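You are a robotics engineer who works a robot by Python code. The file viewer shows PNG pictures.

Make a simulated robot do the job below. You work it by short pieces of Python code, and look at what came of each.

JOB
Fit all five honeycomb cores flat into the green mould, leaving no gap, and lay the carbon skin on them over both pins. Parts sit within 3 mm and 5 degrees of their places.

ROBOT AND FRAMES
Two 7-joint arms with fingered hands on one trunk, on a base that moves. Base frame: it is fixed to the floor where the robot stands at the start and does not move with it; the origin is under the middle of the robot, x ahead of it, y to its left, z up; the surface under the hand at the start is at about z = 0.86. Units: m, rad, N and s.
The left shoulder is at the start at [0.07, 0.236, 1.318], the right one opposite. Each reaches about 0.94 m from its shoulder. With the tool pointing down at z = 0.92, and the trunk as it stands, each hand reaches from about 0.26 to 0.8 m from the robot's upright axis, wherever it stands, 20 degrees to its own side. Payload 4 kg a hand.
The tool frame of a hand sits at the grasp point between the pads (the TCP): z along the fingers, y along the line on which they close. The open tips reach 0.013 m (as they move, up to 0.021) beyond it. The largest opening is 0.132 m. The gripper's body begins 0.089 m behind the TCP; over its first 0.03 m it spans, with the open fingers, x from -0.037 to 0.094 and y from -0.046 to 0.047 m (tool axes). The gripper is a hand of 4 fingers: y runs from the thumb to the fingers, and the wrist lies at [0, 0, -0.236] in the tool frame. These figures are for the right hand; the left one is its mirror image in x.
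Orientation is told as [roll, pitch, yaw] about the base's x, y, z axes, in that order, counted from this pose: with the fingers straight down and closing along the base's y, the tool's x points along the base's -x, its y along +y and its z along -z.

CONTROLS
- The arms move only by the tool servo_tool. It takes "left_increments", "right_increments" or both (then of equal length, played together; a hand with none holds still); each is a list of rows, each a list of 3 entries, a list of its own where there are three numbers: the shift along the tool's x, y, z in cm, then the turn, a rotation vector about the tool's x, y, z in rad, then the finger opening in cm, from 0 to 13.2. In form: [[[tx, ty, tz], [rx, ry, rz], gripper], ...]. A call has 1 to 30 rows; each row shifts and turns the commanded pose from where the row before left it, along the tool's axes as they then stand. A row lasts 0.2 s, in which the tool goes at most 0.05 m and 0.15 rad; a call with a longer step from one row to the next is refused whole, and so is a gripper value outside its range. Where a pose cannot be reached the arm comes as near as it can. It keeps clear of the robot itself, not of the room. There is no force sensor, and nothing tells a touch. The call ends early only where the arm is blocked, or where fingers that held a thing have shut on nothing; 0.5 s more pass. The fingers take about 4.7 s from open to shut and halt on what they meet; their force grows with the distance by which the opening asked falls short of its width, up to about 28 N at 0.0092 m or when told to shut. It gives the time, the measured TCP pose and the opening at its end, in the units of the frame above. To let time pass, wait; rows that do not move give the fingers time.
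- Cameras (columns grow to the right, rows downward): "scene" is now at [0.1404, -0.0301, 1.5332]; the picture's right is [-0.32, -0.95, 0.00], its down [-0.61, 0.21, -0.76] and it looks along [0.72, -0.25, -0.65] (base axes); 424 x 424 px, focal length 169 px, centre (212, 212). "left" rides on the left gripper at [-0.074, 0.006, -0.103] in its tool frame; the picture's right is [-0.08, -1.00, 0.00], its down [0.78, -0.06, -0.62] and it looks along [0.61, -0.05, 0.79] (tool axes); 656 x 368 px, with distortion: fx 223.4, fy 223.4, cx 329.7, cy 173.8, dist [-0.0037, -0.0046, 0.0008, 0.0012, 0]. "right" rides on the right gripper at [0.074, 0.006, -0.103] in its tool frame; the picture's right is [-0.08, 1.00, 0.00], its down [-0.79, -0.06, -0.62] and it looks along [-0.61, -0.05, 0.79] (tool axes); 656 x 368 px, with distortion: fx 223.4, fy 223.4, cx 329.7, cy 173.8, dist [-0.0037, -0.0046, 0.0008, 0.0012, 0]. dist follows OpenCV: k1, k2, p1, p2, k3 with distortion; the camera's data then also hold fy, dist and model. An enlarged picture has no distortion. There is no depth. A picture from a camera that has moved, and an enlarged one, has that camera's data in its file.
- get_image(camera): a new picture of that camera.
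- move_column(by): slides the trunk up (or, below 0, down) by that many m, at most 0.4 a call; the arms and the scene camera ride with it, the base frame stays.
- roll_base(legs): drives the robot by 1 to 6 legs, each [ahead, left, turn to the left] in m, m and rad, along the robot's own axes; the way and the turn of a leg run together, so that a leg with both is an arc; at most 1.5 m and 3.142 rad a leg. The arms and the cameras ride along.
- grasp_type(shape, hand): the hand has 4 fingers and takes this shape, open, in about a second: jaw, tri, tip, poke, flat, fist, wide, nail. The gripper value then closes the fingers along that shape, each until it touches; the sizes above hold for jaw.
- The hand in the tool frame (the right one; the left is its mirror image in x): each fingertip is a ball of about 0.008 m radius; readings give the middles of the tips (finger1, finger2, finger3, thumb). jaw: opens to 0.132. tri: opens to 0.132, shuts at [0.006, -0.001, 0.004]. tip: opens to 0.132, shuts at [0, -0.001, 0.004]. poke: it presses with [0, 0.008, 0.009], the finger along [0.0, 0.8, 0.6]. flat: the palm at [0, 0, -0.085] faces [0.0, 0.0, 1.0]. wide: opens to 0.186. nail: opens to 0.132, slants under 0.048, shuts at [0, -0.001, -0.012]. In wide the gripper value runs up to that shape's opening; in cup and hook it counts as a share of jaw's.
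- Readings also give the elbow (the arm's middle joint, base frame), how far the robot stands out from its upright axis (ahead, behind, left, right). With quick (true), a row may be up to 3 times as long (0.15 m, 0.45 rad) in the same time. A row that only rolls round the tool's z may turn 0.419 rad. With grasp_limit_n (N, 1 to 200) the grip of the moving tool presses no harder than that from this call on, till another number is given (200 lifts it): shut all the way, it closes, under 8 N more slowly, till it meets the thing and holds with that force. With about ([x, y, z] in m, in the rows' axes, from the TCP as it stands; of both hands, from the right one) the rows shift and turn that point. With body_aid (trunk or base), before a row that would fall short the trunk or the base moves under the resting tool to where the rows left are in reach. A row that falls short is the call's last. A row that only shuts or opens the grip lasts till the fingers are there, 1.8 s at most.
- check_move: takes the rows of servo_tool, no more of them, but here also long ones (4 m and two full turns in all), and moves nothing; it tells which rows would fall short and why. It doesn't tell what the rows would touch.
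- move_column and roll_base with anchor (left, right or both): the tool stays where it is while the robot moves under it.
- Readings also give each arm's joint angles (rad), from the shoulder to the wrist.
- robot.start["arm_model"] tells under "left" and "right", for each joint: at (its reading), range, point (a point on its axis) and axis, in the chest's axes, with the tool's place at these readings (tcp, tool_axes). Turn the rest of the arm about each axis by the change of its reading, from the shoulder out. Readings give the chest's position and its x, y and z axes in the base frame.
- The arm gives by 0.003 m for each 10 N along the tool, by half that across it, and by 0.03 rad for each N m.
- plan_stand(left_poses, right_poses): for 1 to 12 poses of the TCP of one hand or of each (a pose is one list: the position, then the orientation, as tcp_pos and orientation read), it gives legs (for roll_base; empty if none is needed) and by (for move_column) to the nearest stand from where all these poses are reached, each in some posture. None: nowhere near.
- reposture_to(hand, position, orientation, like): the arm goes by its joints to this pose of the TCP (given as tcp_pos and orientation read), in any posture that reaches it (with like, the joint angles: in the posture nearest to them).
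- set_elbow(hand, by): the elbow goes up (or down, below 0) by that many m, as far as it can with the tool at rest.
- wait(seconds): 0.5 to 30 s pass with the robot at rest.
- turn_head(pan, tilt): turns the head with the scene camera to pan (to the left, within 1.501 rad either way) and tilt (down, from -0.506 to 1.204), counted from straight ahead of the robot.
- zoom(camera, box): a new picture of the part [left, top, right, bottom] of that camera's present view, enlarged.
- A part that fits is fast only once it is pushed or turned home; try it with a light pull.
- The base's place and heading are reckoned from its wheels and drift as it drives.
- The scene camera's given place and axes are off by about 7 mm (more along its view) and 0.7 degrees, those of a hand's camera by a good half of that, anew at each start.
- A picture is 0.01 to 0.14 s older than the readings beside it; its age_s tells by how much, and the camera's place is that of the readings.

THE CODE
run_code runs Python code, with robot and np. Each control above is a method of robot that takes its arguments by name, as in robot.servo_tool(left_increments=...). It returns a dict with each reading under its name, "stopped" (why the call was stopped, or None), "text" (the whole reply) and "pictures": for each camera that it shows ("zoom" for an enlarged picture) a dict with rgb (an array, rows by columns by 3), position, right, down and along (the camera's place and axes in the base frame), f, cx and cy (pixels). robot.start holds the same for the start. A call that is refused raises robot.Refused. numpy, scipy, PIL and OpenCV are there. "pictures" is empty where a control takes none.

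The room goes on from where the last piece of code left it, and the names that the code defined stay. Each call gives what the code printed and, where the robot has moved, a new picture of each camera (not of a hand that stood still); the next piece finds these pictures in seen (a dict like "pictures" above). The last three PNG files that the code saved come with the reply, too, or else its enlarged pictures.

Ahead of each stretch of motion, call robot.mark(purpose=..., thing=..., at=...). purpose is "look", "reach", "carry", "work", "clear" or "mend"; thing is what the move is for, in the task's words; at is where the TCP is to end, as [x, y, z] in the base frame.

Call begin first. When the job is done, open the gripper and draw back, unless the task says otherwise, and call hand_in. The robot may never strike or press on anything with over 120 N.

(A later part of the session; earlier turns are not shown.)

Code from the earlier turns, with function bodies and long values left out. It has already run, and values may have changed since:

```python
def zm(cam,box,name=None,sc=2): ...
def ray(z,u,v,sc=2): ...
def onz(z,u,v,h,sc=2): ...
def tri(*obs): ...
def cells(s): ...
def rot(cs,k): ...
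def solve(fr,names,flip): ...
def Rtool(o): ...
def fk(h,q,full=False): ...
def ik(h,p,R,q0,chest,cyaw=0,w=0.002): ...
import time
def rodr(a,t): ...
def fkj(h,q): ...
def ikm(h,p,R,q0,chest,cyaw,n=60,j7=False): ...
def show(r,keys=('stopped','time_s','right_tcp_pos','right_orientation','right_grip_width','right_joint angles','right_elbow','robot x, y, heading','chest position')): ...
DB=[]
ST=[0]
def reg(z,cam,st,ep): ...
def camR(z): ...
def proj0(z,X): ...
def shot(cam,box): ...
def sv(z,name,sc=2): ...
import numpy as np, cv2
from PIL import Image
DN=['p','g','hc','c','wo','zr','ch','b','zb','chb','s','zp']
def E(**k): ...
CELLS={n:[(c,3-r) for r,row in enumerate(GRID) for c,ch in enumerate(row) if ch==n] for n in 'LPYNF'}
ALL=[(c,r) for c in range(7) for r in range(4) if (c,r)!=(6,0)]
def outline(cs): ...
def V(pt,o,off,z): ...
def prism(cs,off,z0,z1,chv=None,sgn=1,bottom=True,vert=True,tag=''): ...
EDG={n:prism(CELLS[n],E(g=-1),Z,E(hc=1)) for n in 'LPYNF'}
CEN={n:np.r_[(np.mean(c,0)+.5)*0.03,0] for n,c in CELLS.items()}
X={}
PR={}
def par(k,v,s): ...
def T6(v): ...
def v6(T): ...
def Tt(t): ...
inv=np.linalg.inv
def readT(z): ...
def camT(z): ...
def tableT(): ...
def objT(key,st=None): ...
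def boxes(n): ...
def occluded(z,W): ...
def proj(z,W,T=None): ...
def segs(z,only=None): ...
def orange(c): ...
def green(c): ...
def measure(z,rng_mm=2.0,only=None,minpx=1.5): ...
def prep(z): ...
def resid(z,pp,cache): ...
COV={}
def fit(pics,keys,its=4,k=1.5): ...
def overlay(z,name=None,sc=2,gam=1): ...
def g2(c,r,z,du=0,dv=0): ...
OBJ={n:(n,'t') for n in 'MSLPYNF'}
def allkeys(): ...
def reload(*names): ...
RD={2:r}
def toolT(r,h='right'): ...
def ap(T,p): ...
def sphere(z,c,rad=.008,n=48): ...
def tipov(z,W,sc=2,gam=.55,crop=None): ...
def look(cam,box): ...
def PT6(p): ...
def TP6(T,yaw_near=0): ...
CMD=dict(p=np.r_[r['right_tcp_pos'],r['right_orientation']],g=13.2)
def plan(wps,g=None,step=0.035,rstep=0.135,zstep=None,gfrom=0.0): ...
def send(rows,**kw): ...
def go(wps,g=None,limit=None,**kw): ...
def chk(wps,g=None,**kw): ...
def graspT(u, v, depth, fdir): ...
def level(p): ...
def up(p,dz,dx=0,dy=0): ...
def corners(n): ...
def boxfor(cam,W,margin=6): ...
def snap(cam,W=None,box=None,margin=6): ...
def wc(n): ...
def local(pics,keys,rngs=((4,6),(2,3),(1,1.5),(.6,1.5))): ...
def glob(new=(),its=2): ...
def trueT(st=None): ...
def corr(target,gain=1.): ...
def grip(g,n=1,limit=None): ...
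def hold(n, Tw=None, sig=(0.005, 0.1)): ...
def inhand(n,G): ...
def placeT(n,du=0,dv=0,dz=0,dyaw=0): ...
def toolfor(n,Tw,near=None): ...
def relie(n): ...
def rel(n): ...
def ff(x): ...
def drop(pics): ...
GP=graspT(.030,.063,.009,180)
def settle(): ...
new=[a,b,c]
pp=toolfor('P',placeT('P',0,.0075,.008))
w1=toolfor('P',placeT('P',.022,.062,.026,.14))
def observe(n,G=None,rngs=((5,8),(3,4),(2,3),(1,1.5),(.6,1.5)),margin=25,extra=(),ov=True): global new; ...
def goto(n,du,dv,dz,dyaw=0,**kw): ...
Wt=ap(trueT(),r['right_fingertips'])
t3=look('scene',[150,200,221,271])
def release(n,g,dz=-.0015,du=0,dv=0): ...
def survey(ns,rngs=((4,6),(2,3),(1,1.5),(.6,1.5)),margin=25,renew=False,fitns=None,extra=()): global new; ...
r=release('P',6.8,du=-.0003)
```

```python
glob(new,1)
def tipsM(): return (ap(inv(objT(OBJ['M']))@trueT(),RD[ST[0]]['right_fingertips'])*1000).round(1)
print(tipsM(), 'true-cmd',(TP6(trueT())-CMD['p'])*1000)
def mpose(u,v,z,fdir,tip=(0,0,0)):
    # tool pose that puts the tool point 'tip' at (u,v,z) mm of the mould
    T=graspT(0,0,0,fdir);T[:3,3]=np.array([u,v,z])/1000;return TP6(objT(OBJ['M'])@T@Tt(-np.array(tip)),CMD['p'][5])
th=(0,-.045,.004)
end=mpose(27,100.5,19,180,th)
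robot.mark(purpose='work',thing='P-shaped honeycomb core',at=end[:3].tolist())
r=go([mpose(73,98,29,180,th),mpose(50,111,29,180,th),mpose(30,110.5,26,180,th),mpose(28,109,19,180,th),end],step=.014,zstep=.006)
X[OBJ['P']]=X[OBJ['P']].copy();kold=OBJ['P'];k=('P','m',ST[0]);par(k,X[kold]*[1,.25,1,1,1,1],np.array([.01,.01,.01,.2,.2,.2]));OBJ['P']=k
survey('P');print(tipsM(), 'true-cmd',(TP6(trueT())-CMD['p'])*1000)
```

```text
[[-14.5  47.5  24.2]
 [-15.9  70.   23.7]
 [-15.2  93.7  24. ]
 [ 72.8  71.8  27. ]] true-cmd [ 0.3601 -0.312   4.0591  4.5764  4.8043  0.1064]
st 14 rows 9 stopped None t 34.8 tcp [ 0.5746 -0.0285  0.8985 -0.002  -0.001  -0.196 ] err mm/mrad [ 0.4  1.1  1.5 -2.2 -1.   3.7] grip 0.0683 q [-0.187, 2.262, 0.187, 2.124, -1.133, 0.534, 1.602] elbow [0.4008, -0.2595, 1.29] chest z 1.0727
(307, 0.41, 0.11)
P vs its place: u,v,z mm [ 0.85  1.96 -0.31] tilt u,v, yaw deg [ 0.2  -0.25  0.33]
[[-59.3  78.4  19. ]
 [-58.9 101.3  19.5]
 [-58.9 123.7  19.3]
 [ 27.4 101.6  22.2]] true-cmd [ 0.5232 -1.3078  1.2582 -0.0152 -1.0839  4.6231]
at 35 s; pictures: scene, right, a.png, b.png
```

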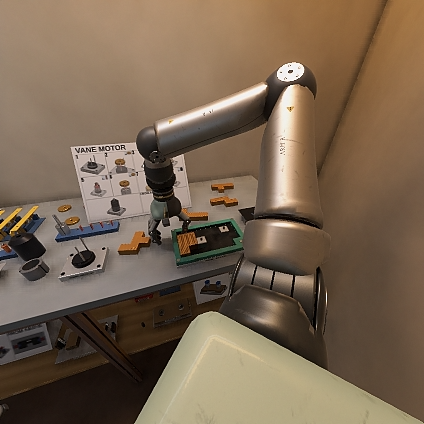

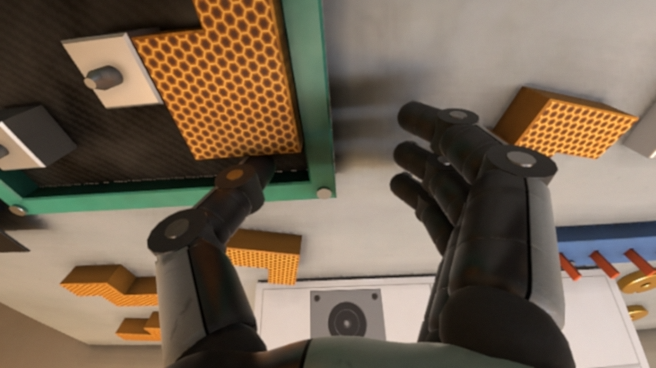

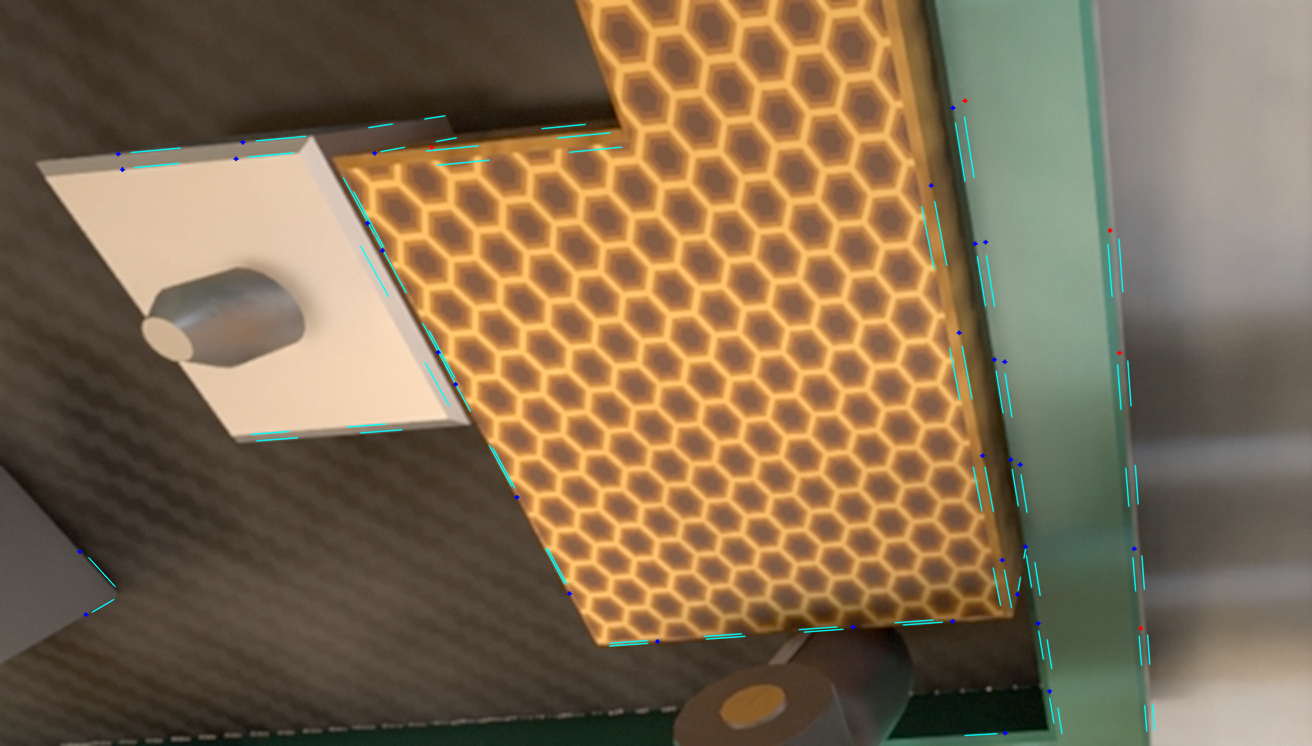

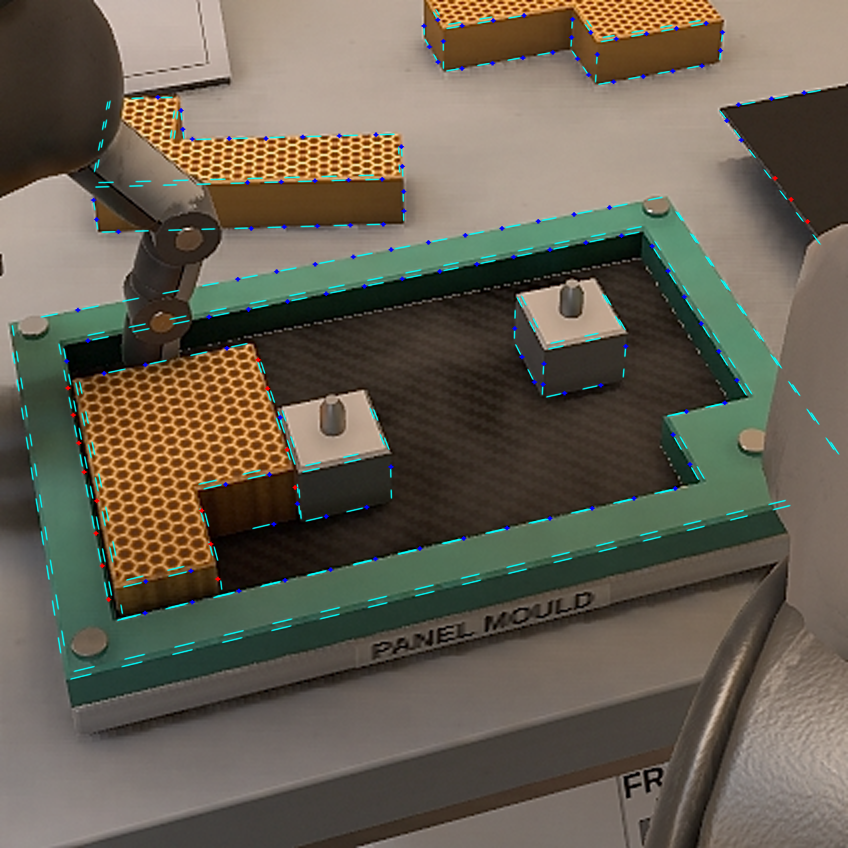

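```python
def rect(z,key,u0,v0,u1,v1,res=.0002,h=None):
    us=np.arange(u0,u1,res);vs=np.arange(v0,v1,res);U,Vv=np.meshgrid(us,vs)
    W=ap(objT(key,z['st']),np.c_[U.ravel(),Vv.ravel(),np.full(U.size,X['dims'][2] if h is None else h)]);p,dp=proj(z,W)
    H,Wd=z['rgb'].shape[:2];ok=(dp>.03)&(p[:,0]>1)&(p[:,1]>1)&(p[:,0]<Wd-2)&(p[:,1]<H-2)
    if 'fl' not in z: z['fl']=z['rgb'].astype(np.float32)
    I=cv2.remap(z['fl'],p[:,0].reshape(U.shape).astype('f4'),p[:,1].reshape(U.shape).astype('f4'),cv2.INTER_CUBIC)
    return I,U,Vv,ok.reshape(U.shape),W
z=[z for z in DB if z['st']==3 and z['cam']=='right'][0]
I,U,Vv,ok,W=rect(z,('P','t'),.003,.033,.057,.087)
g=np.log(I[...,1]+10);g-=g.mean();w=np.outer(np.hanning(g.shape[0]),np.hanning(g.shape[1]));Fq=np.abs(np.fft.fft2(g*w,(4096,4096)));fr=np.fft.fftfreq(4096,.2)
FU,FV=np.meshgrid(fr,fr);Fq[np.hypot(FU,FV)<.12]=0
for i in range(3):
    j=np.unravel_index(Fq.argmax(),Fq.shape);fu,fv=FU[j],FV[j];print(fu,fv,1/np.hypot(fu,fv),Fq[j]);Fq[np.hypot(FU-fu,FV-fv)<.08]=0;Fq[np.hypot(FU+fu,FV+fv)<.08]=0
I2,U,Vv,ok,W=rect(DB[10],('F','t'),.118,-.002,.212,.092);g=np.log(I2[...,1]+10);g-=cv2.GaussianBlur(g,(0,0),15)
Fq=np.abs(np.fft.fft2(g,(4096,4096)));Fq[np.hypot(FU,FV)<.12]=0
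for i in range(3):
    j=np.unravel_index(Fq.argmax(),Fq.shape);fu,fv=FU[j],FV[j];print(fu,fv,1/np.hypot(fu,fv),Fq[j]);Fq[np.hypot(FU-fu,FV-fv)<.08]=0;Fq[np.hypot(FU+fu,FV+fv)<.08]=0
I1=rect(z,('P','t'),-.002,-.002,.062,.092)[0]
Image.fromarray(np.hstack([I1,I2])[::-1].clip(0,255).astype('uint8')).save('a.png')
del Fq,FU,FV
```

```text
-0.240478515625 0.0 4.158375634517767 2033.049108201751
0.120849609375 0.208740234375 4.145948614421863 2003.4125041512893
0.120849609375 -0.208740234375 4.145948614421863 2002.8661654248763
0.120849609375 0.0 8.274747474747475 nan
0.201416015625 0.0 4.964848484848485 nan
0.281982421875 0.0 3.5463203463203463 nan
at 35 s; pictures: a.png
```

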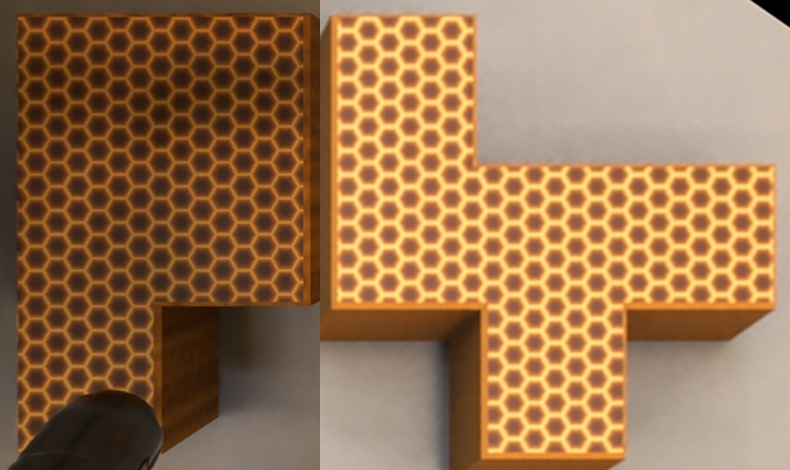

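```python
DN+=['ts']+[a+n for n in 'LPYNF' for a in('tu','tv')]
X['dims']=np.r_[X['dims'],.0048,np.zeros(10)];PR['dims']=(np.r_[PR['dims'][0],.0048,np.zeros(10)],np.r_[PR['dims'][1],.0001,np.full(10,.01)])
Z=E()
for n in 'LPYNF': EDG[n]=prism(CELLS[n],E(g=-1),Z,E(hc=1),E(chb=1),tag='c')
EDG['S']=prism(ALL,E(s=-1),Z,Z,bottom=False,vert=False,tag='s')
EDG['M']=prism(ALL,E(c=1),Z,E(zr=1),E(ch=1),-1,False,False,'in')+prism(ALL+[(6,0)],E(wo=1),Z,E(zr=1),E(ch=1),1,False,False,'out')+prism([(2,1)],E(b=-1),Z,E(zb=1),E(chb=1),tag='b')+prism([(5,2)],E(b=-1),Z,E(zb=1),E(chb=1),tag='b')
def texpatches(z,key):
    n=key[0];d=dict(zip(DN,X['dims']));ts=d['ts'];t=np.array([d['tu'+n],d['tv'+n]]);K=np.array([[2/3**.5,0],[1/3**.5,1],[1/3**.5,-1]])/ts;out=[]
    T=objT(key,z['st']);C=camT(z);H,Wd=z['rgb'].shape[:2];hw=.0068
    if 'lg' not in z: z['lg']=np.log(z['rgb'][...,1].astype('f4')+15)
    g1=np.arange(-hw,hw+1e-6,.0004);U,Vv=np.meshgrid(g1,g1);w=np.outer(np.hanning(len(g1)+2)[1:-1],np.hanning(len(g1)+2)[1:-1]);w/=w.sum()
    cs=np.array([[(x+.5)*.03+a,(y+.5)*.03+b] for x,y in CELLS[n] for a in(-.0062,.0062) for b in(-.0062,.0062)])
    cw=ap(T,np.c_[(cs[:,None]+np.array([[0,0],[hw,hw],[-hw,hw],[hw,-hw],[-hw,-hw]])).reshape(-1,2),np.full(len(cs)*5,d['hc'])]);p,dp=proj(z,cw,C)
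    ok=((dp>.03)&(p[:,0]>1)&(p[:,1]>1)&(p[:,0]<Wd-2)&(p[:,1]<H-2))
    if not ok.any(): return out
    ok=(ok&~occluded(z,cw)).reshape(-1,5).all(1)
    for c in cs[ok]:
        p,dp=proj(z,ap(T,np.c_[U.ravel()+c[0],Vv.ravel()+c[1],np.full(U.size,d['hc'])]),C);p=p.reshape(*U.shape,2).astype('f4')
        m=len(g1)//2;sv_=np.linalg.svd(np.array([p[m,m+1]-p[m,m],p[m+1,m]-p[m,m]])/.4)[1]
        if sv_[1]<.85 or not orange(cv2.remap(z['rgb'],p[...,0],p[...,1],cv2.INTER_LINEAR).mean((0,1))): continue
        g=cv2.remap(z['lg'],p[...,0],p[...,1],cv2.INTER_CUBIC);g=(g*w).sum()-g
        F=np.array([(w*g*np.exp(-2j*np.pi*(k[0]*(U+c[0]-t[0])+k[1]*(Vv+c[1]-t[1])))).sum() for k in K])
        if 2*(abs(F)**2).sum()<.55*(w*g*g).sum() or abs(np.angle(F[1]*F[2]/F[0]))>.35 or abs(F).min()<.01: continue
        ph=np.angle(F);best=None
        for a in(-1,0,1):
            for b in(-1,0,1):
                p2=ph+2*np.pi*np.array([0,a,b]);p2[0]+=2*np.pi*np.round((p2[1]+p2[2]-p2[0])/2/np.pi);dl=-(K.T@p2)/(2*np.pi)*ts**2/2
                if best is None or dl@dl<best@best: best=dl
        out.append((c,best,t,sv_,proj(z,ap(T,np.r_[c+best,d['hc']]),C)[0][0]))
    return out
for n in 'LPYNF':
    for it in range(2):
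        dl=np.array([o[1] for z in DB if (n,'t') in z['objs'] for o in texpatches(z,(n,'t'))]);ts=.0048
        K=np.array([[1/3**.5,1],[1/3**.5,-1]])/ts;m=np.linalg.solve(K,np.angle(np.exp(2j*np.pi*dl@K.T).sum(0))/2/np.pi)
        i=DN.index('tu'+n);X['dims'][i:i+2]+=m
    print(n,len(dl),X['dims'][i:i+2]*1000,dl.std(0)*1000)
measure_e=measure
def measure(z,rng_mm=2.0):
    measure_e(z,rng_mm)
    seated=[k for k in z['objs'] if k[1]=='m']
    if rng_mm<=2.01:
        for key in z['objs']:
            n=key[0]
            if n not in 'LPYNF': continue
            ts=X['dims'][DN.index('ts')]
            for c,dl,t,sv_,uv in texpatches(z,key):
                if np.linalg.norm(dl)*1000>max(rng_mm,1.2): continue
                A=np.array([E(**{'ts':(c[0]-t[0])/ts,'tu'+n:1}),E(**{'ts':(c[1]-t[1])/ts,'tv'+n:1}),E(hc=1)])
                for ax in(0,1):
                    B=A.copy();B[ax]+=E(p=.3);z['meas'].append(dict(key=key,A=A,B=B,uv=uv,sig=np.hypot(.12,.03*sv_.mean()),tag='tex',ppm=sv_[0],o=0))
    return len(z['meas'])
t0=time.time()
print(glob(DB),time.time()-t0);print(glob(DB),time.time()-t0)
print(dict(zip(DN,(X['dims']*1000).round(3).tolist())));rel('P')
import collections
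st=collections.defaultdict(list)
for z in DB:
    for m in z['meas']: st[(z['cam'],m['tag'])].append(m['r']*m['sig'])
for k,v in sorted(st.items()): print(k,len(v),np.median(v).round(2),np.median(np.abs(v)).round(2))
overlay(new[0],'a.png',gam=.7)
```

```text
L 198 [ 0.3431 -1.1651] [0.0703 0.057 ]
P 86 [ 0.9353 -0.6346] [0.0605 0.0771]
Y 2 [-1.4137  1.129 ] [0.0072 0.0053]
N 48 [ 1.738  -1.1188] [0.089  0.0758]
F 81 [ 2.8872 -0.6823] [0.0456 0.1569]
(6511, 0.32, 0.03) 4.748244047164917
(6499, 0.32, 0.04) 9.499869585037231
{'p': 30.0, 'g': 0.492, 'hc': 23.177, 'c': 0.431, 'wo': 17.078, 'zr': 12.776, 'ch': 1.271, 'b': 0.452, 'zb': 22.862, 'chb': 1.136, 's': -0.308, 'zp': 36.0, 'ts': 4.795, 'tuL': 0.514, 'tvL': -1.095, 'tuP': 0.936, 'tvP': -0.54, 'tuY': -1.406, 'tvY': 1.152, 'tuN': 1.827, 'tvN': -1.027, 'tuF': 3.072, 'tvF': -0.58}
P vs its place: u,v,z mm [ 0.62  1.69 -0.22] tilt u,v, yaw deg [0.11 0.17 0.34]
('left', 'bbot') 10 -0.0 0.07
('left', 'bup') 2 0.01 0.08
('left', 'bvert') 11 -0.05 0.09
('left', 'inlo') 59 -0.05 0.07
('left', 'inup') 9 -0.37 0.37
('left', 'outup') 10 -0.07 0.07
('left', 'stop') 53 0.26 0.27
('right', 'bbot') 60 -0.02 0.17
('right', 'blo') 25 0.29 0.29
('right', 'bup') 28 -0.12 0.29
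('right', 'bvert') 74 0.01 0.18
('right', 'cbot') 318 -0.14 0.18
('right', 'clo') 706 0.05 0.12
('right', 'cup') 212 -0.04 0.11
('right', 'cvert') 265 -0.03 0.19
('right', 'inlo') 359 -0.02 0.13
('right', 'inup') 86 0.01 0.07
('right', 'outup') 108 -0.03 0.1
('right', 'stop') 132 0.08 0.22
('right', 'tex') 1184 -0.0 0.05
('scene', 'bbot') 81 0.05 0.09
('scene', 'bup') 6 0.02 0.02
('scene', 'bvert') 93 0.04 0.11
('scene', 'cbot') 343 0.02 0.09
('scene', 'clo') 510 -0.02 0.08
('scene', 'cup') 129 0.04 0.18
('scene', 'cvert') 256 -0.02 0.08
('scene', 'inlo') 533 -0.01 0.06
('scene', 'outlo') 5 -0.08 0.08
('scene', 'outup') 142 -0.02 0.03
('scene', 'stop') 164 -0.06 0.25
('scene', 'tex') 526 -0.0 0.02
at 35 s; pictures: a.png
```

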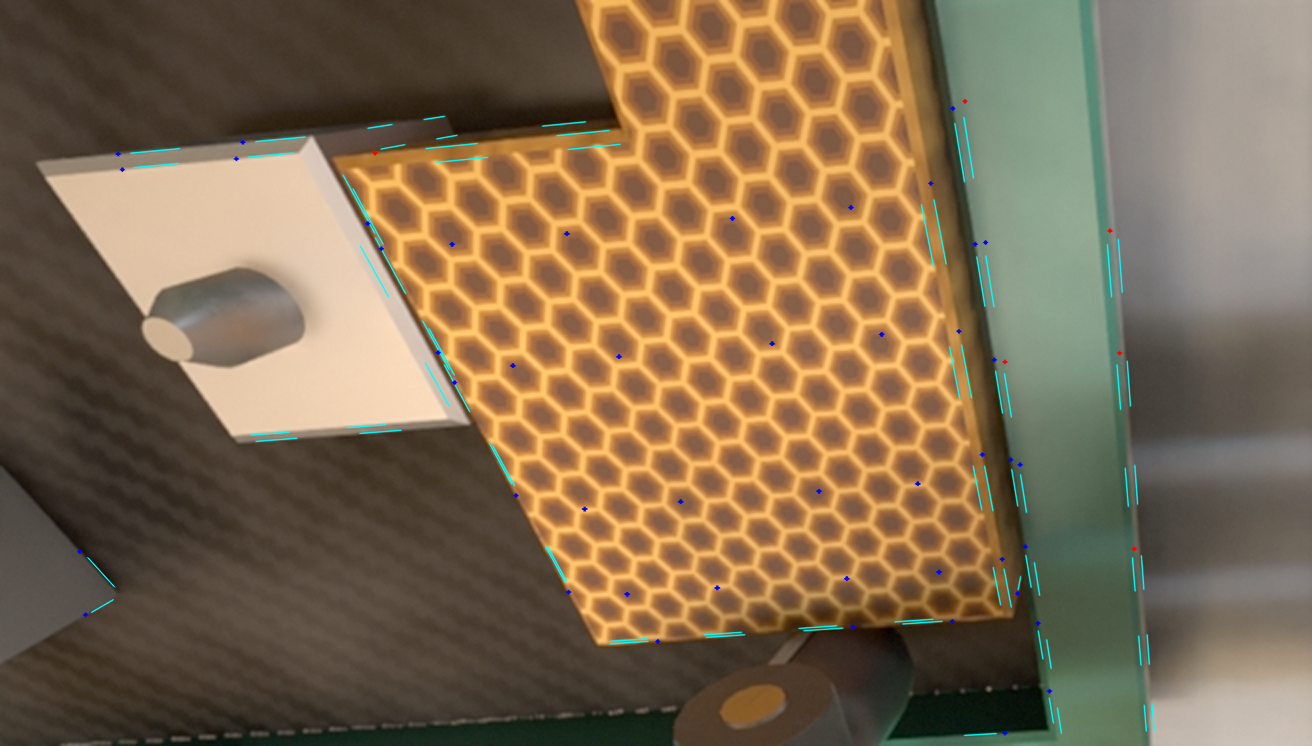

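```python
def mshift(p,du,dv,dz):
    t=p.copy();t[:3]+=objT(OBJ['M'])[:3,:3]@np.array([du,dv,dz])/1000;return t
r=go([mshift(CMD['p'],-1.0,-1.9,0)])
def renew(n,du=0,dv=0,flat=True):
    k=(n,'m',ST[0]);v=X[OBJ[n]].copy();v[:2]+=np.array([du,dv])/1000
    if flat: v[2:5]=0
    par(k,v,np.array([.01,.01,.01,.2,.2,.2]));OBJ[n]=k;return k
renew('P',-.5,-1.7)
survey('P');print(tipsM())
GL=graspT(.136,.105,.0075,90)
gl=level(TP6(objT(OBJ['L'])@GL));print(gl,np.degrees(gl[5]))
wps=[mshift(CMD['p'],0,4,3),mshift(CMD['p'],8,10,26),up(gl,.033)]
chk(wps+[gl],4.2)
```

```text
st 15 rows 1 stopped None t 35.6 tcp [ 0.573  -0.0283  0.8975 -0.002  -0.001  -0.196 ] err mm/mrad [ 0.5 -0.1  0.5 -2.2 -1.   3.7] grip 0.0683 q [-0.187, 2.262, 0.19, 2.131, -1.133, 0.532, 1.609] elbow [0.4008, -0.2595, 1.29] chest z 1.0727
(428, 0.29, 0.07)
P vs its place: u,v,z mm [-0.41 -0.2  -0.29] tilt u,v, yaw deg [0.11 0.06 0.49]
[[-60.9  76.1  18.9]
 [-60.5  99.   19.3]
 [-60.4 121.4  19.1]
 [ 25.8  99.1  22.1]]
[ 0.6566 -0.1624  0.8801  0.      0.      1.1199] 64.16593915618577
14 every row is in reach
right fingertips at the last pose, as now bent (base frame): [[0.609, -0.166, 0.875], [0.619, -0.145, 0.875], [0.629, -0.124, 0.875], [0.697, -0.182, 0.877]]
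at 36 s; pictures: scene, a.png, b.png
```

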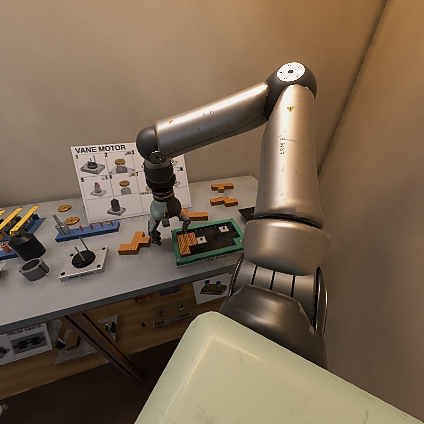

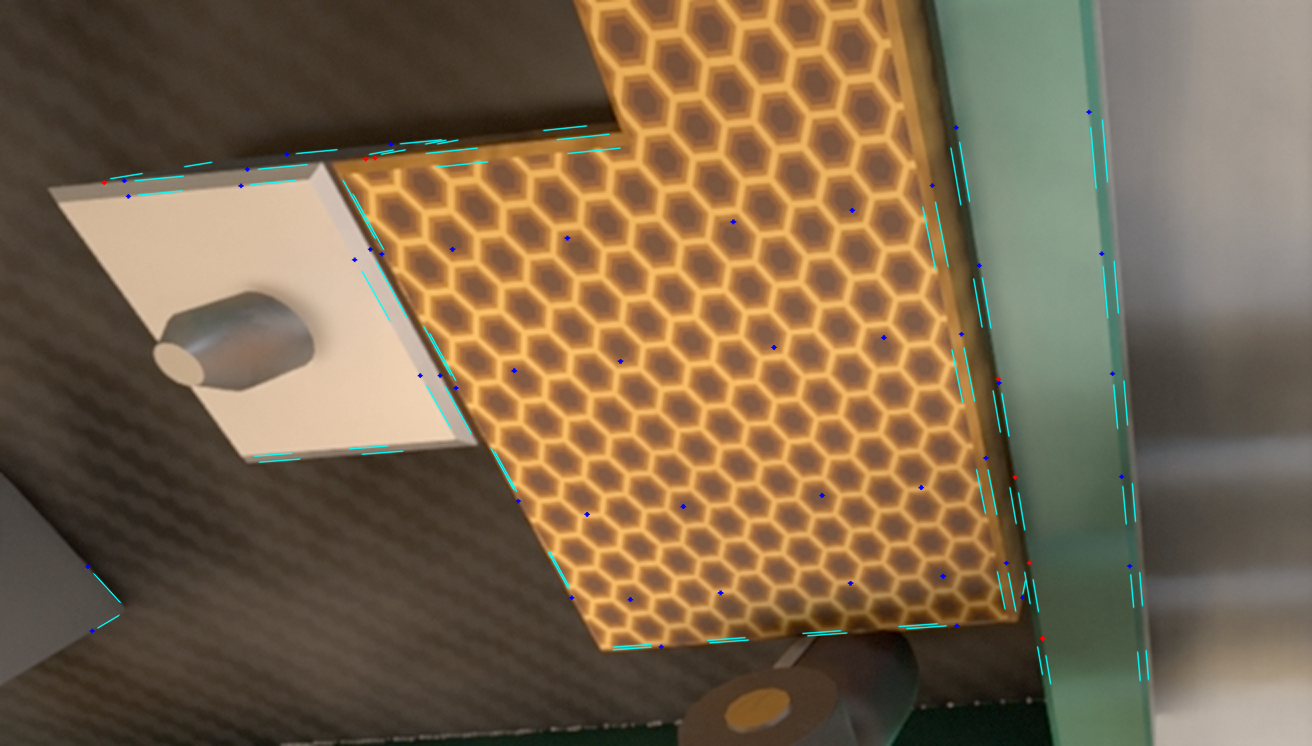

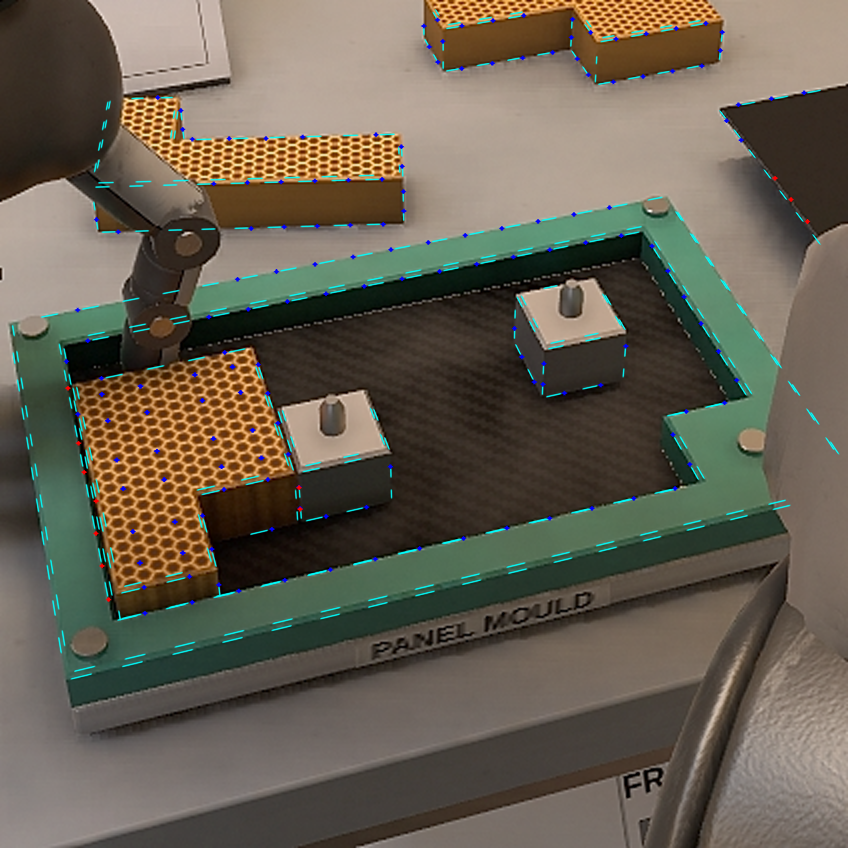

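```python
glob(new,1)
robot.mark(purpose='reach',thing='L-shaped honeycomb core',at=gl[:3].tolist())
r=go(wps,4.1,zstep=.015,gfrom=.25)
survey('L',fitns='');print(glob(new,1));rel('P')
print('tool off the grasp (tool axes)',v6(inv(objT(OBJ['L'])@GL)@trueT())*1000)
```

```text
st 16 rows 13 stopped None t 38.8 tcp [ 0.6573 -0.1641  0.9136  0.001   0.003   1.125 ] err mm/mrad [ 0.7 -1.7  0.5  1.   3.   5.1] grip 0.0389 q [-0.087, 2.328, -0.227, 1.787, -1.054, 0.66, -0.185] elbow [0.3807, -0.2669, 1.3041] chest z 1.0732
(393, 0.31, 0.04)
(7319, 0.32, 0.04)
P vs its place: u,v,z mm [-0.42 -0.2  -0.29] tilt u,v, yaw deg [0.08 0.04 0.49]
tool off the grasp (tool axes) [  0.7274  -0.3898 -34.0947   1.0415   2.7994  -2.6216]
at 39 s; pictures: scene, right, a.png, b.png
```

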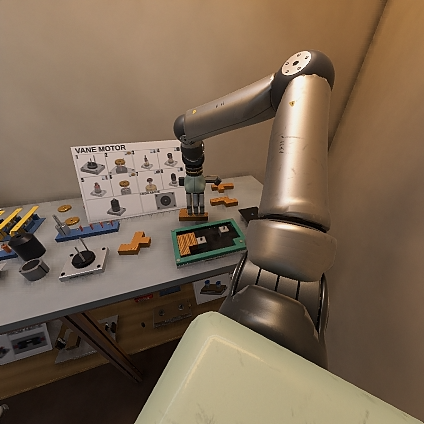

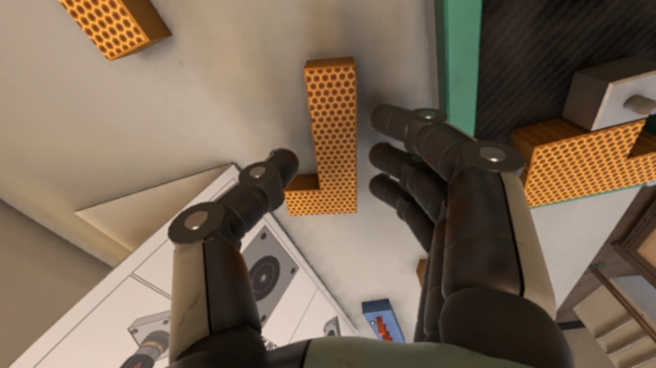

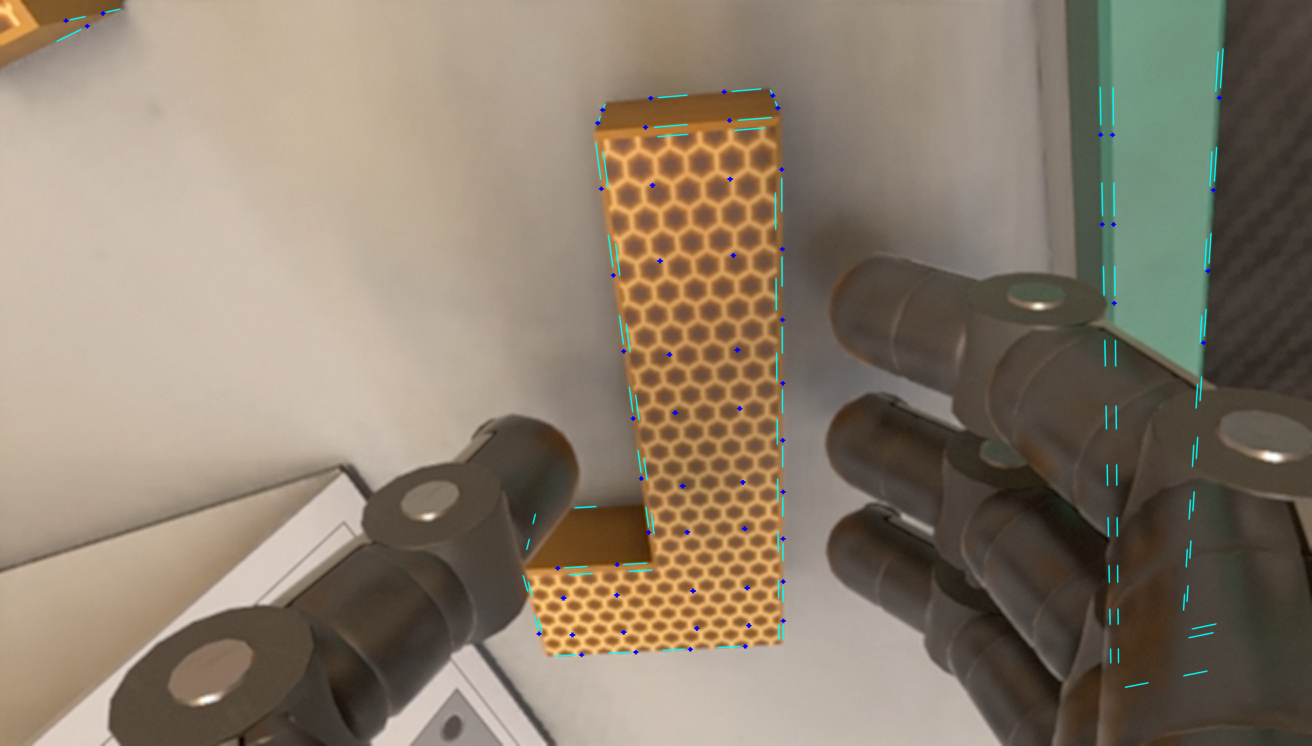

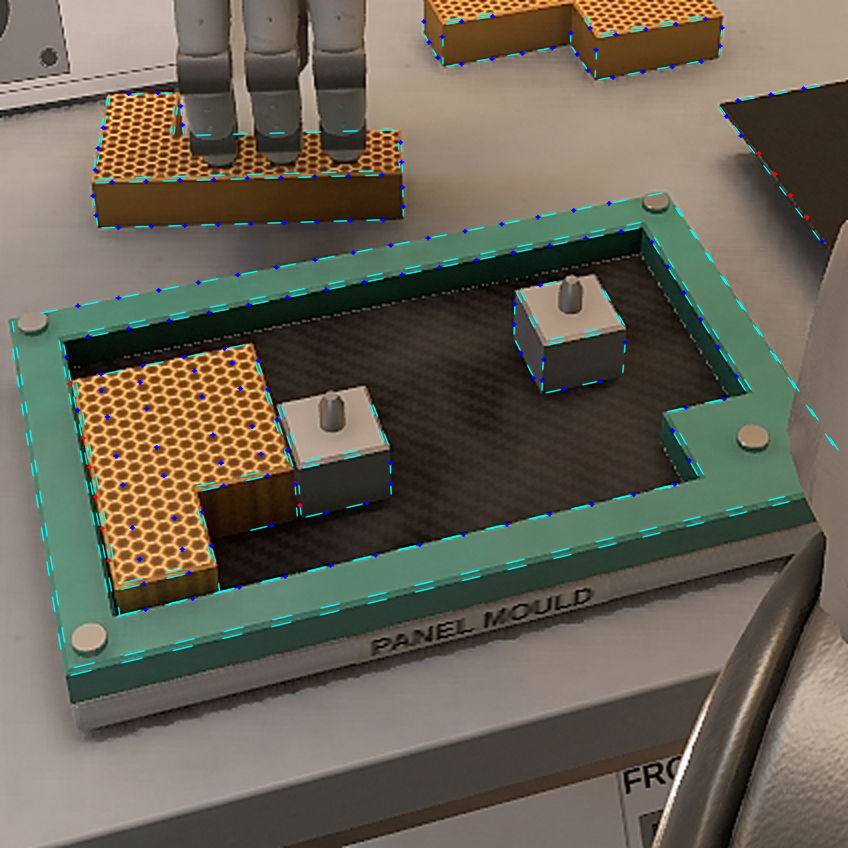

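```python
def pick(n,G,gpre,limit=10,gain=.5):
    t=level(TP6(objT(OBJ[n])@G@Tt([0,.0012,0]),CMD['p'][5]))
    r=go([corr(t,gain)],gpre,zstep=.02)
    if r['stopped']: return r
    r=grip(0,1,limit);observe(n,G);return r
r=pick('L',GL,3.9)
hov=toolfor('L',placeT('L',.0002,.0002,.026),-1.77);print(hov)
p0=CMD['p'].copy()
w1=up(p0,.035);w1[5]-=.03
w2=(p0+hov)/2;w2[2]=.944;w2[:2]=[.60,-.165]
w3=mshift(hov,1,4,17);w3[5]+=.06
wps=[w1,w2,w3,hov];chk(wps+[up(hov,-.018)],rstep=.145)
```

```text
st 17 rows 3 stopped None t 39.8 tcp [ 0.6557 -0.162   0.8793  0.002   0.003   1.122 ] err mm/mrad [ 0.1 -0.5 -0.3  1.7  4.5  3.4] grip 0.0379 q [-0.119, 2.276, -0.232, 1.813, -1.021, 0.585, -0.155] elbow [0.3955, -0.2749, 1.2856] chest z 1.0732
st 18 grip 0.0245 None t 41.3 [0.6559, -0.162, 0.8796] [[0.0228, 0.0193, 0.0045], [0.0004, 0.0207, 0.0048], [-0.0222, 0.0202, 0.0046], [0.0003, -0.022, 0.004]]
(371, 0.29, 0.04) sd [0.05 0.03 0.04 1.08 0.68 0.27]
tool vs planned grasp mm [0.08 1.44 0.09] deg [-0.18 -0.03  0.98]
tips in part frame mm [[113.5, 126.1, 16.1], [135.9, 127.2, 15.8], [158.5, 126.3, 16.1], [135.2, 84.5, 16.5]]
L vs its place: u,v,z mm [-83.58 120.6  -13.83] tilt u,v, yaw deg [ -0.28  -0.31 166.64]
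[ 0.5502 -0.1819  0.9205  0.0027 -0.0006 -1.7871]
23 every row is in reach
right fingertips at the last pose, as now bent (base frame): [[0.575, -0.165, 0.897], [0.57, -0.187, 0.897], [0.565, -0.21, 0.897], [0.529, -0.178, 0.898]]
at 41 s; pictures: scene, right, a.png, b.png
```

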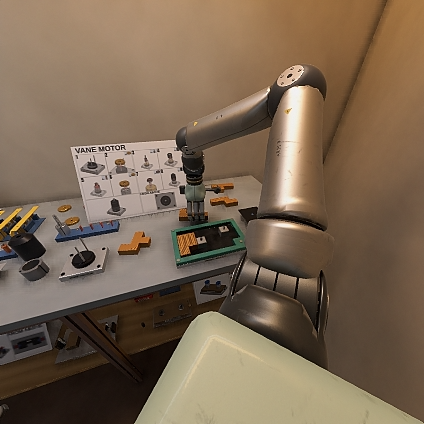

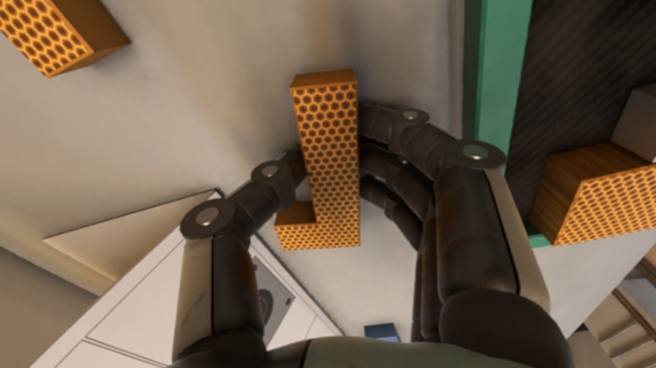

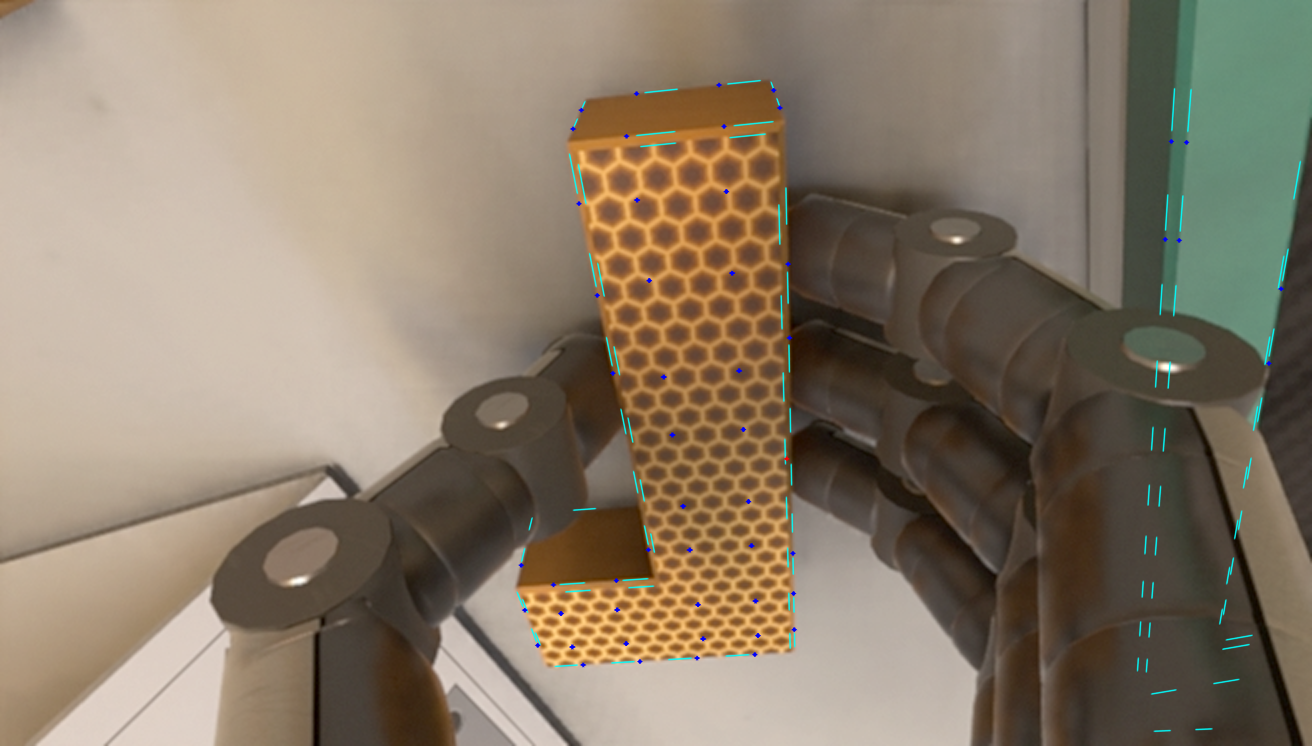

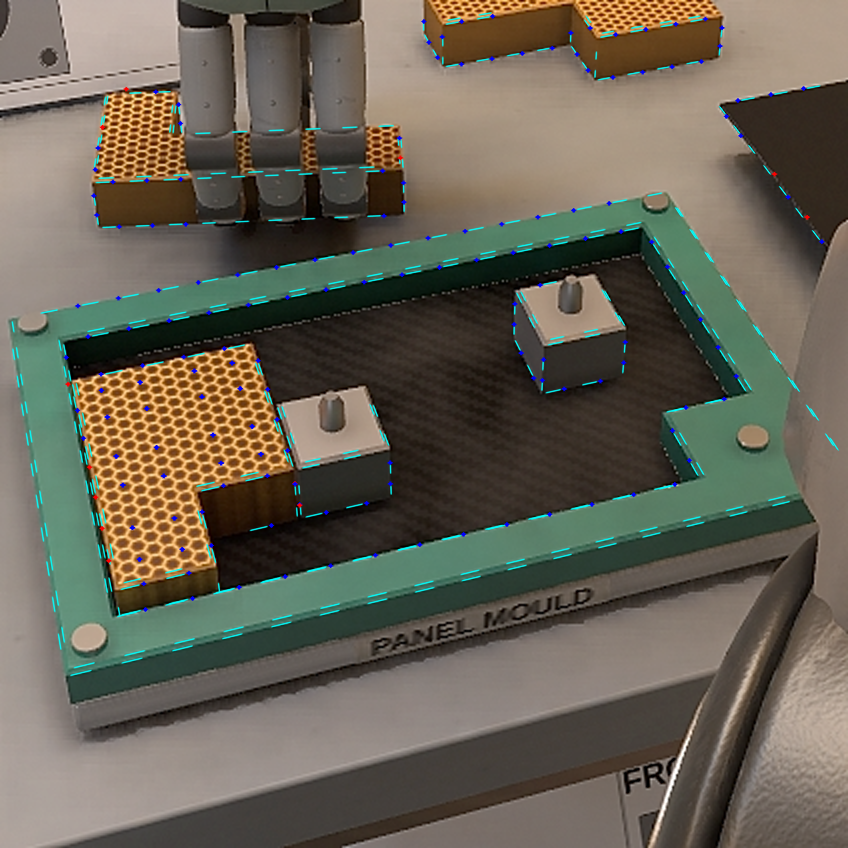

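```python
robot.mark(purpose='carry',thing='L-shaped honeycomb core',at=up(hov,-.017)[:3].tolist())
w3=mshift(hov,1,6,20);w3[5]+=.15
r=go([w1,w2,w3,up(hov,.011),hov],rstep=.145,zstep=.018)
observe('L',GL);print(tipsM())
```

```text
st 19 rows 24 stopped None t 46.6 tcp [ 0.5492 -0.1814  0.9219  0.001  -0.002  -1.785 ] err mm/mrad [-1.   0.5  1.4 -1.7 -1.4  2.1] grip 0.0245 q [0.405, 2.257, -0.403, 2.147, -1.272, 0.559, 2.766] elbow [0.304, -0.3417, 1.2788] chest z 1.0724
(444, 0.3, 0.03) sd [0.04 0.02 0.04 0.97 0.57 0.26]
tool vs planned grasp mm [-0.05  1.51  0.27] deg [-0.16 -0.04  0.94]
tips in part frame mm [[113.5, 125.9, 15.3], [136.0, 127.2, 15.7], [158.6, 126.4, 15.9], [135.4, 84.5, 16.3]]
L vs its place: u,v,z mm [ 1.05  1.35 27.03] tilt u,v, yaw deg [-0.08 -0.01  0.13]
[[114.5 127.2  42.3]
 [137.  128.5  42.7]
 [159.6 127.7  42.9]
 [136.5  85.9  43.4]]
at 47 s; pictures: scene, right, a.png, b.png
```

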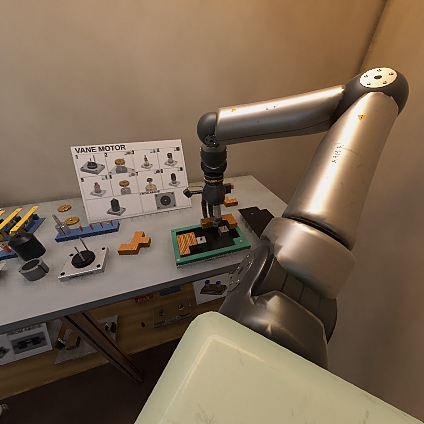

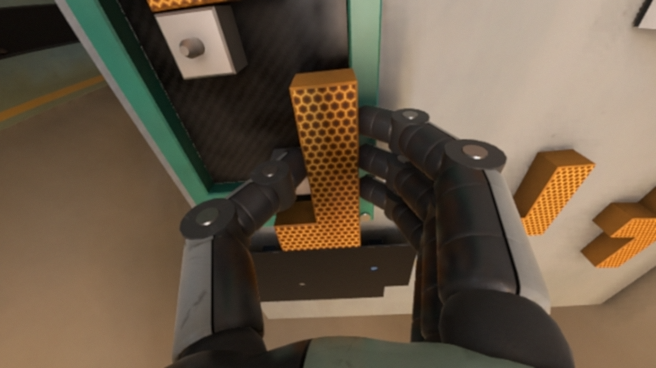

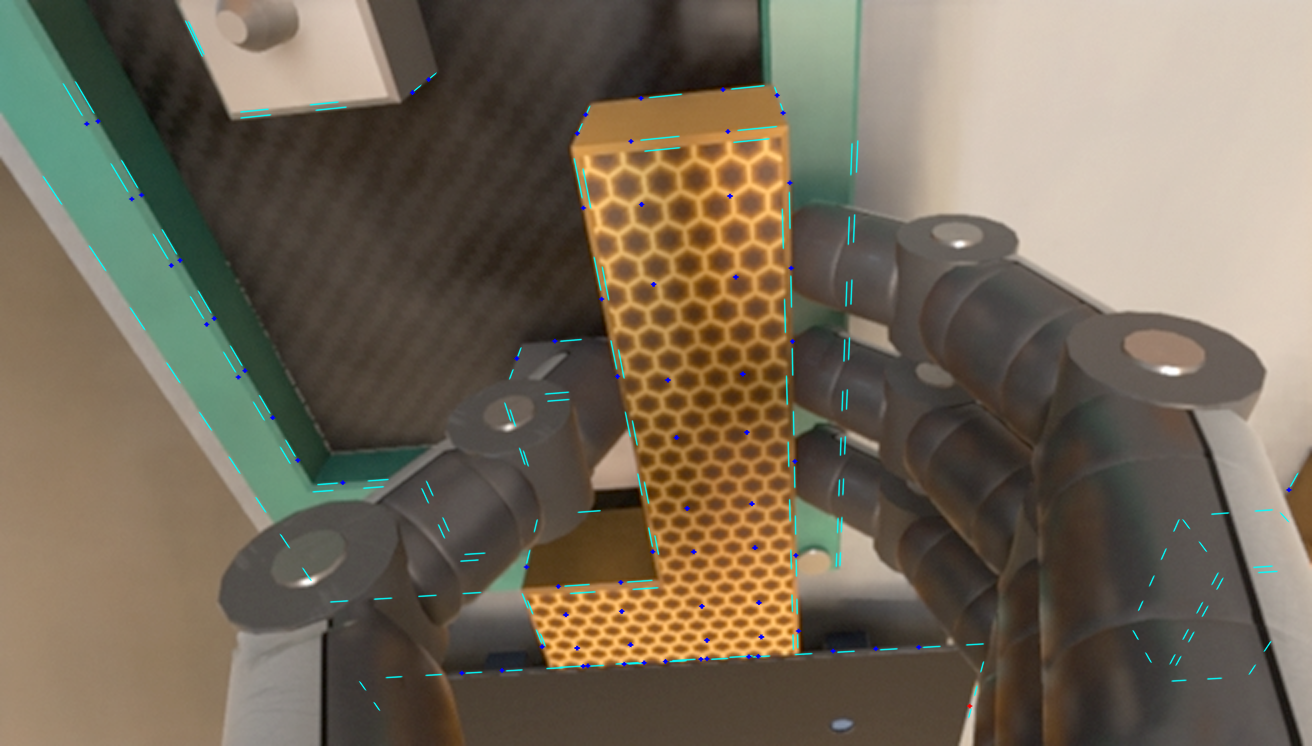

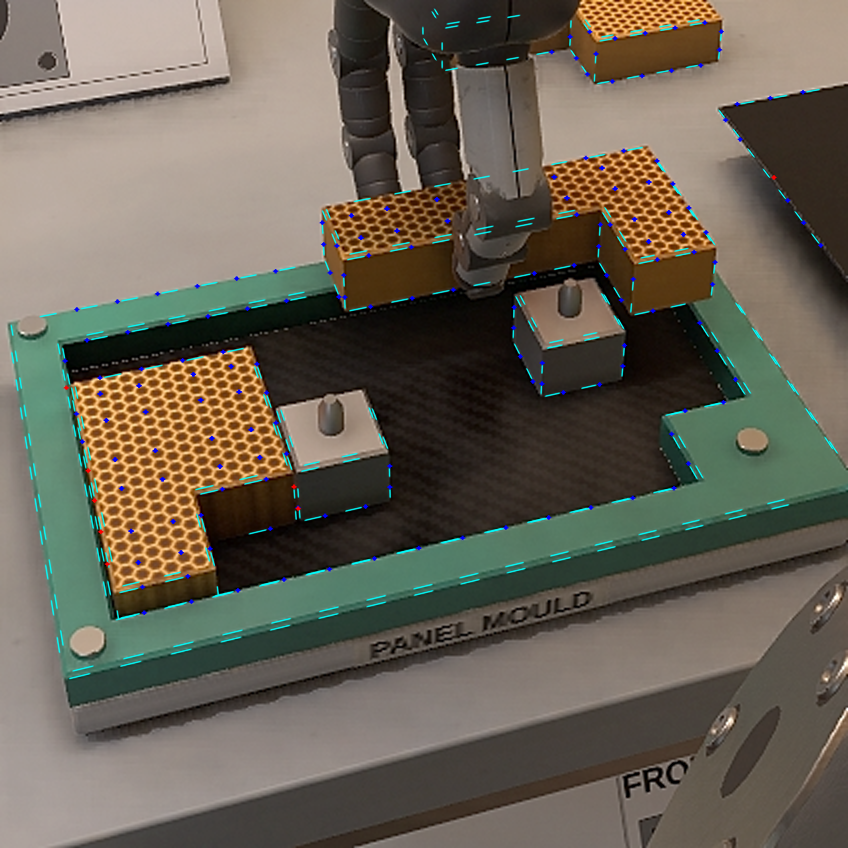

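```python
r=goto('L',.0002,.0002,.0152,zstep=.007)
d=observe('L',GL);print(tipsM())
def gaps(n):
    # smallest side gaps (mm) of part n to the wall, the blocks and the seated cores, in plan view
    dm=dict(zip(DN,X['dims']));Mi=inv(objT(OBJ['M']));T=Mi@objT(OBJ[n],ST[0]);out={};own={c:m for m in 'LPYNF' for c in CELLS[m]}
    for x,y in CELLS[n]:
        for dx,dy in((1,0),(-1,0),(0,1),(0,-1)):
            c=(x+dx,y+dy);m=own.get(c,'block' if c in((2,1),(5,2)) else 'wall')
            if m==n or (m in own.values() and OBJ[m][1]!='m'): continue
            nn=np.array([dx,dy,0.]);tt=np.array([-dy,dx,0.]);b=np.array([(x+.5)*.03,(y+.5)*.03,0])+nn*.015
            for s in(-.014,.014):
                p=ap(T,b-nn*dm['g']+tt*s)
                if m in own.values():
                    v=X[OBJ[m]].copy();v[2:5]=0;p=ap(inv(Tt(CEN[m])@T6(v)@Tt(-CEN[m])),p)
                gp_=(b-p)@nn+{'wall':dm['c'],'block':dm['b']}.get(m,dm['g']);k=m+{(1,0):'+u',(-1,0):'-u',(0,1):'+v',(0,-1):'-v'}[(dx,dy)]
                out[k]=min(out.get(k,99),round(float(gp_*1000),2))
    print('gaps',out);return out
gp_=gaps('L')
if min(gp_.values())>.25:
    r=goto('L',.0002,.0002,.009,zstep=.005);d=observe('L',GL);print(tipsM());gaps('L')
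```

```text
st 20 rows 3 stopped None t 47.6 tcp [ 0.5487 -0.1801  0.9096  0.001  -0.001  -1.782 ] err mm/mrad [-0.5  0.7  0.9 -3.1 -0.6  7.5] grip 0.0247 q [0.407, 2.238, -0.422, 2.162, -1.26, 0.529, 2.78] elbow [0.3085, -0.341, 1.2703] chest z 1.0724
(454, 0.31, 0.03) sd [0.04 0.02 0.04 0.95 0.56 0.26]
tool vs planned grasp mm [-0.04  1.52  0.28] deg [-0.14 -0.08  0.93]
tips in part frame mm [[113.5, 125.9, 15.3], [136.0, 127.2, 15.6], [158.6, 126.4, 15.9], [135.4, 84.5, 16.3]]
L vs its place: u,v,z mm [ 0.1   0.19 15.32] tilt u,v, yaw deg [-0.05 -0.01  0.18]
[[113.5 126.   30.6]
 [136.  127.4  30.9]
 [158.6 126.6  31.2]
 [135.5  84.7  31.7]]
gaps {'wall+v': 0.58, 'block-v': 1.11, 'wall+u': 0.7, 'block-u': 1.07}
st 21 rows 3 stopped None t 48.3 tcp [ 0.5498 -0.1813  0.903  -0.001  -0.003  -1.791 ] err mm/mrad [ 0.5 -0.3  0.6 -5.9 -2.8  1.6] grip 0.0247 q [0.405, 2.227, -0.433, 2.162, -1.255, 0.515, 2.791] elbow [0.3098, -0.345, 1.2699] chest z 1.0724
(448, 0.32, 0.05) sd [0.04 0.02 0.04 0.95 0.57 0.26]
tool vs planned grasp mm [-0.04  1.52  0.28] deg [-0.13 -0.11  0.93]
tips in part frame mm [[113.5, 125.9, 15.3], [136.0, 127.2, 15.6], [158.6, 126.4, 15.9], [135.4, 84.5, 16.3]]
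L vs its place: u,v,z mm [0.54 0.45 9.28] tilt u,v, yaw deg [-0.19 -0.01 -0.33]
[[114.2 126.7  24.5]
 [136.7 127.9  24.8]
 [159.3 126.9  25.1]
 [135.8  85.2  25.7]]
gaps {'wall+v': 0.09, 'block-v': 1.28, 'wall+u': 0.27, 'block-u': 1.26}
at 48 s; pictures: scene, right, a.png, b.png
```

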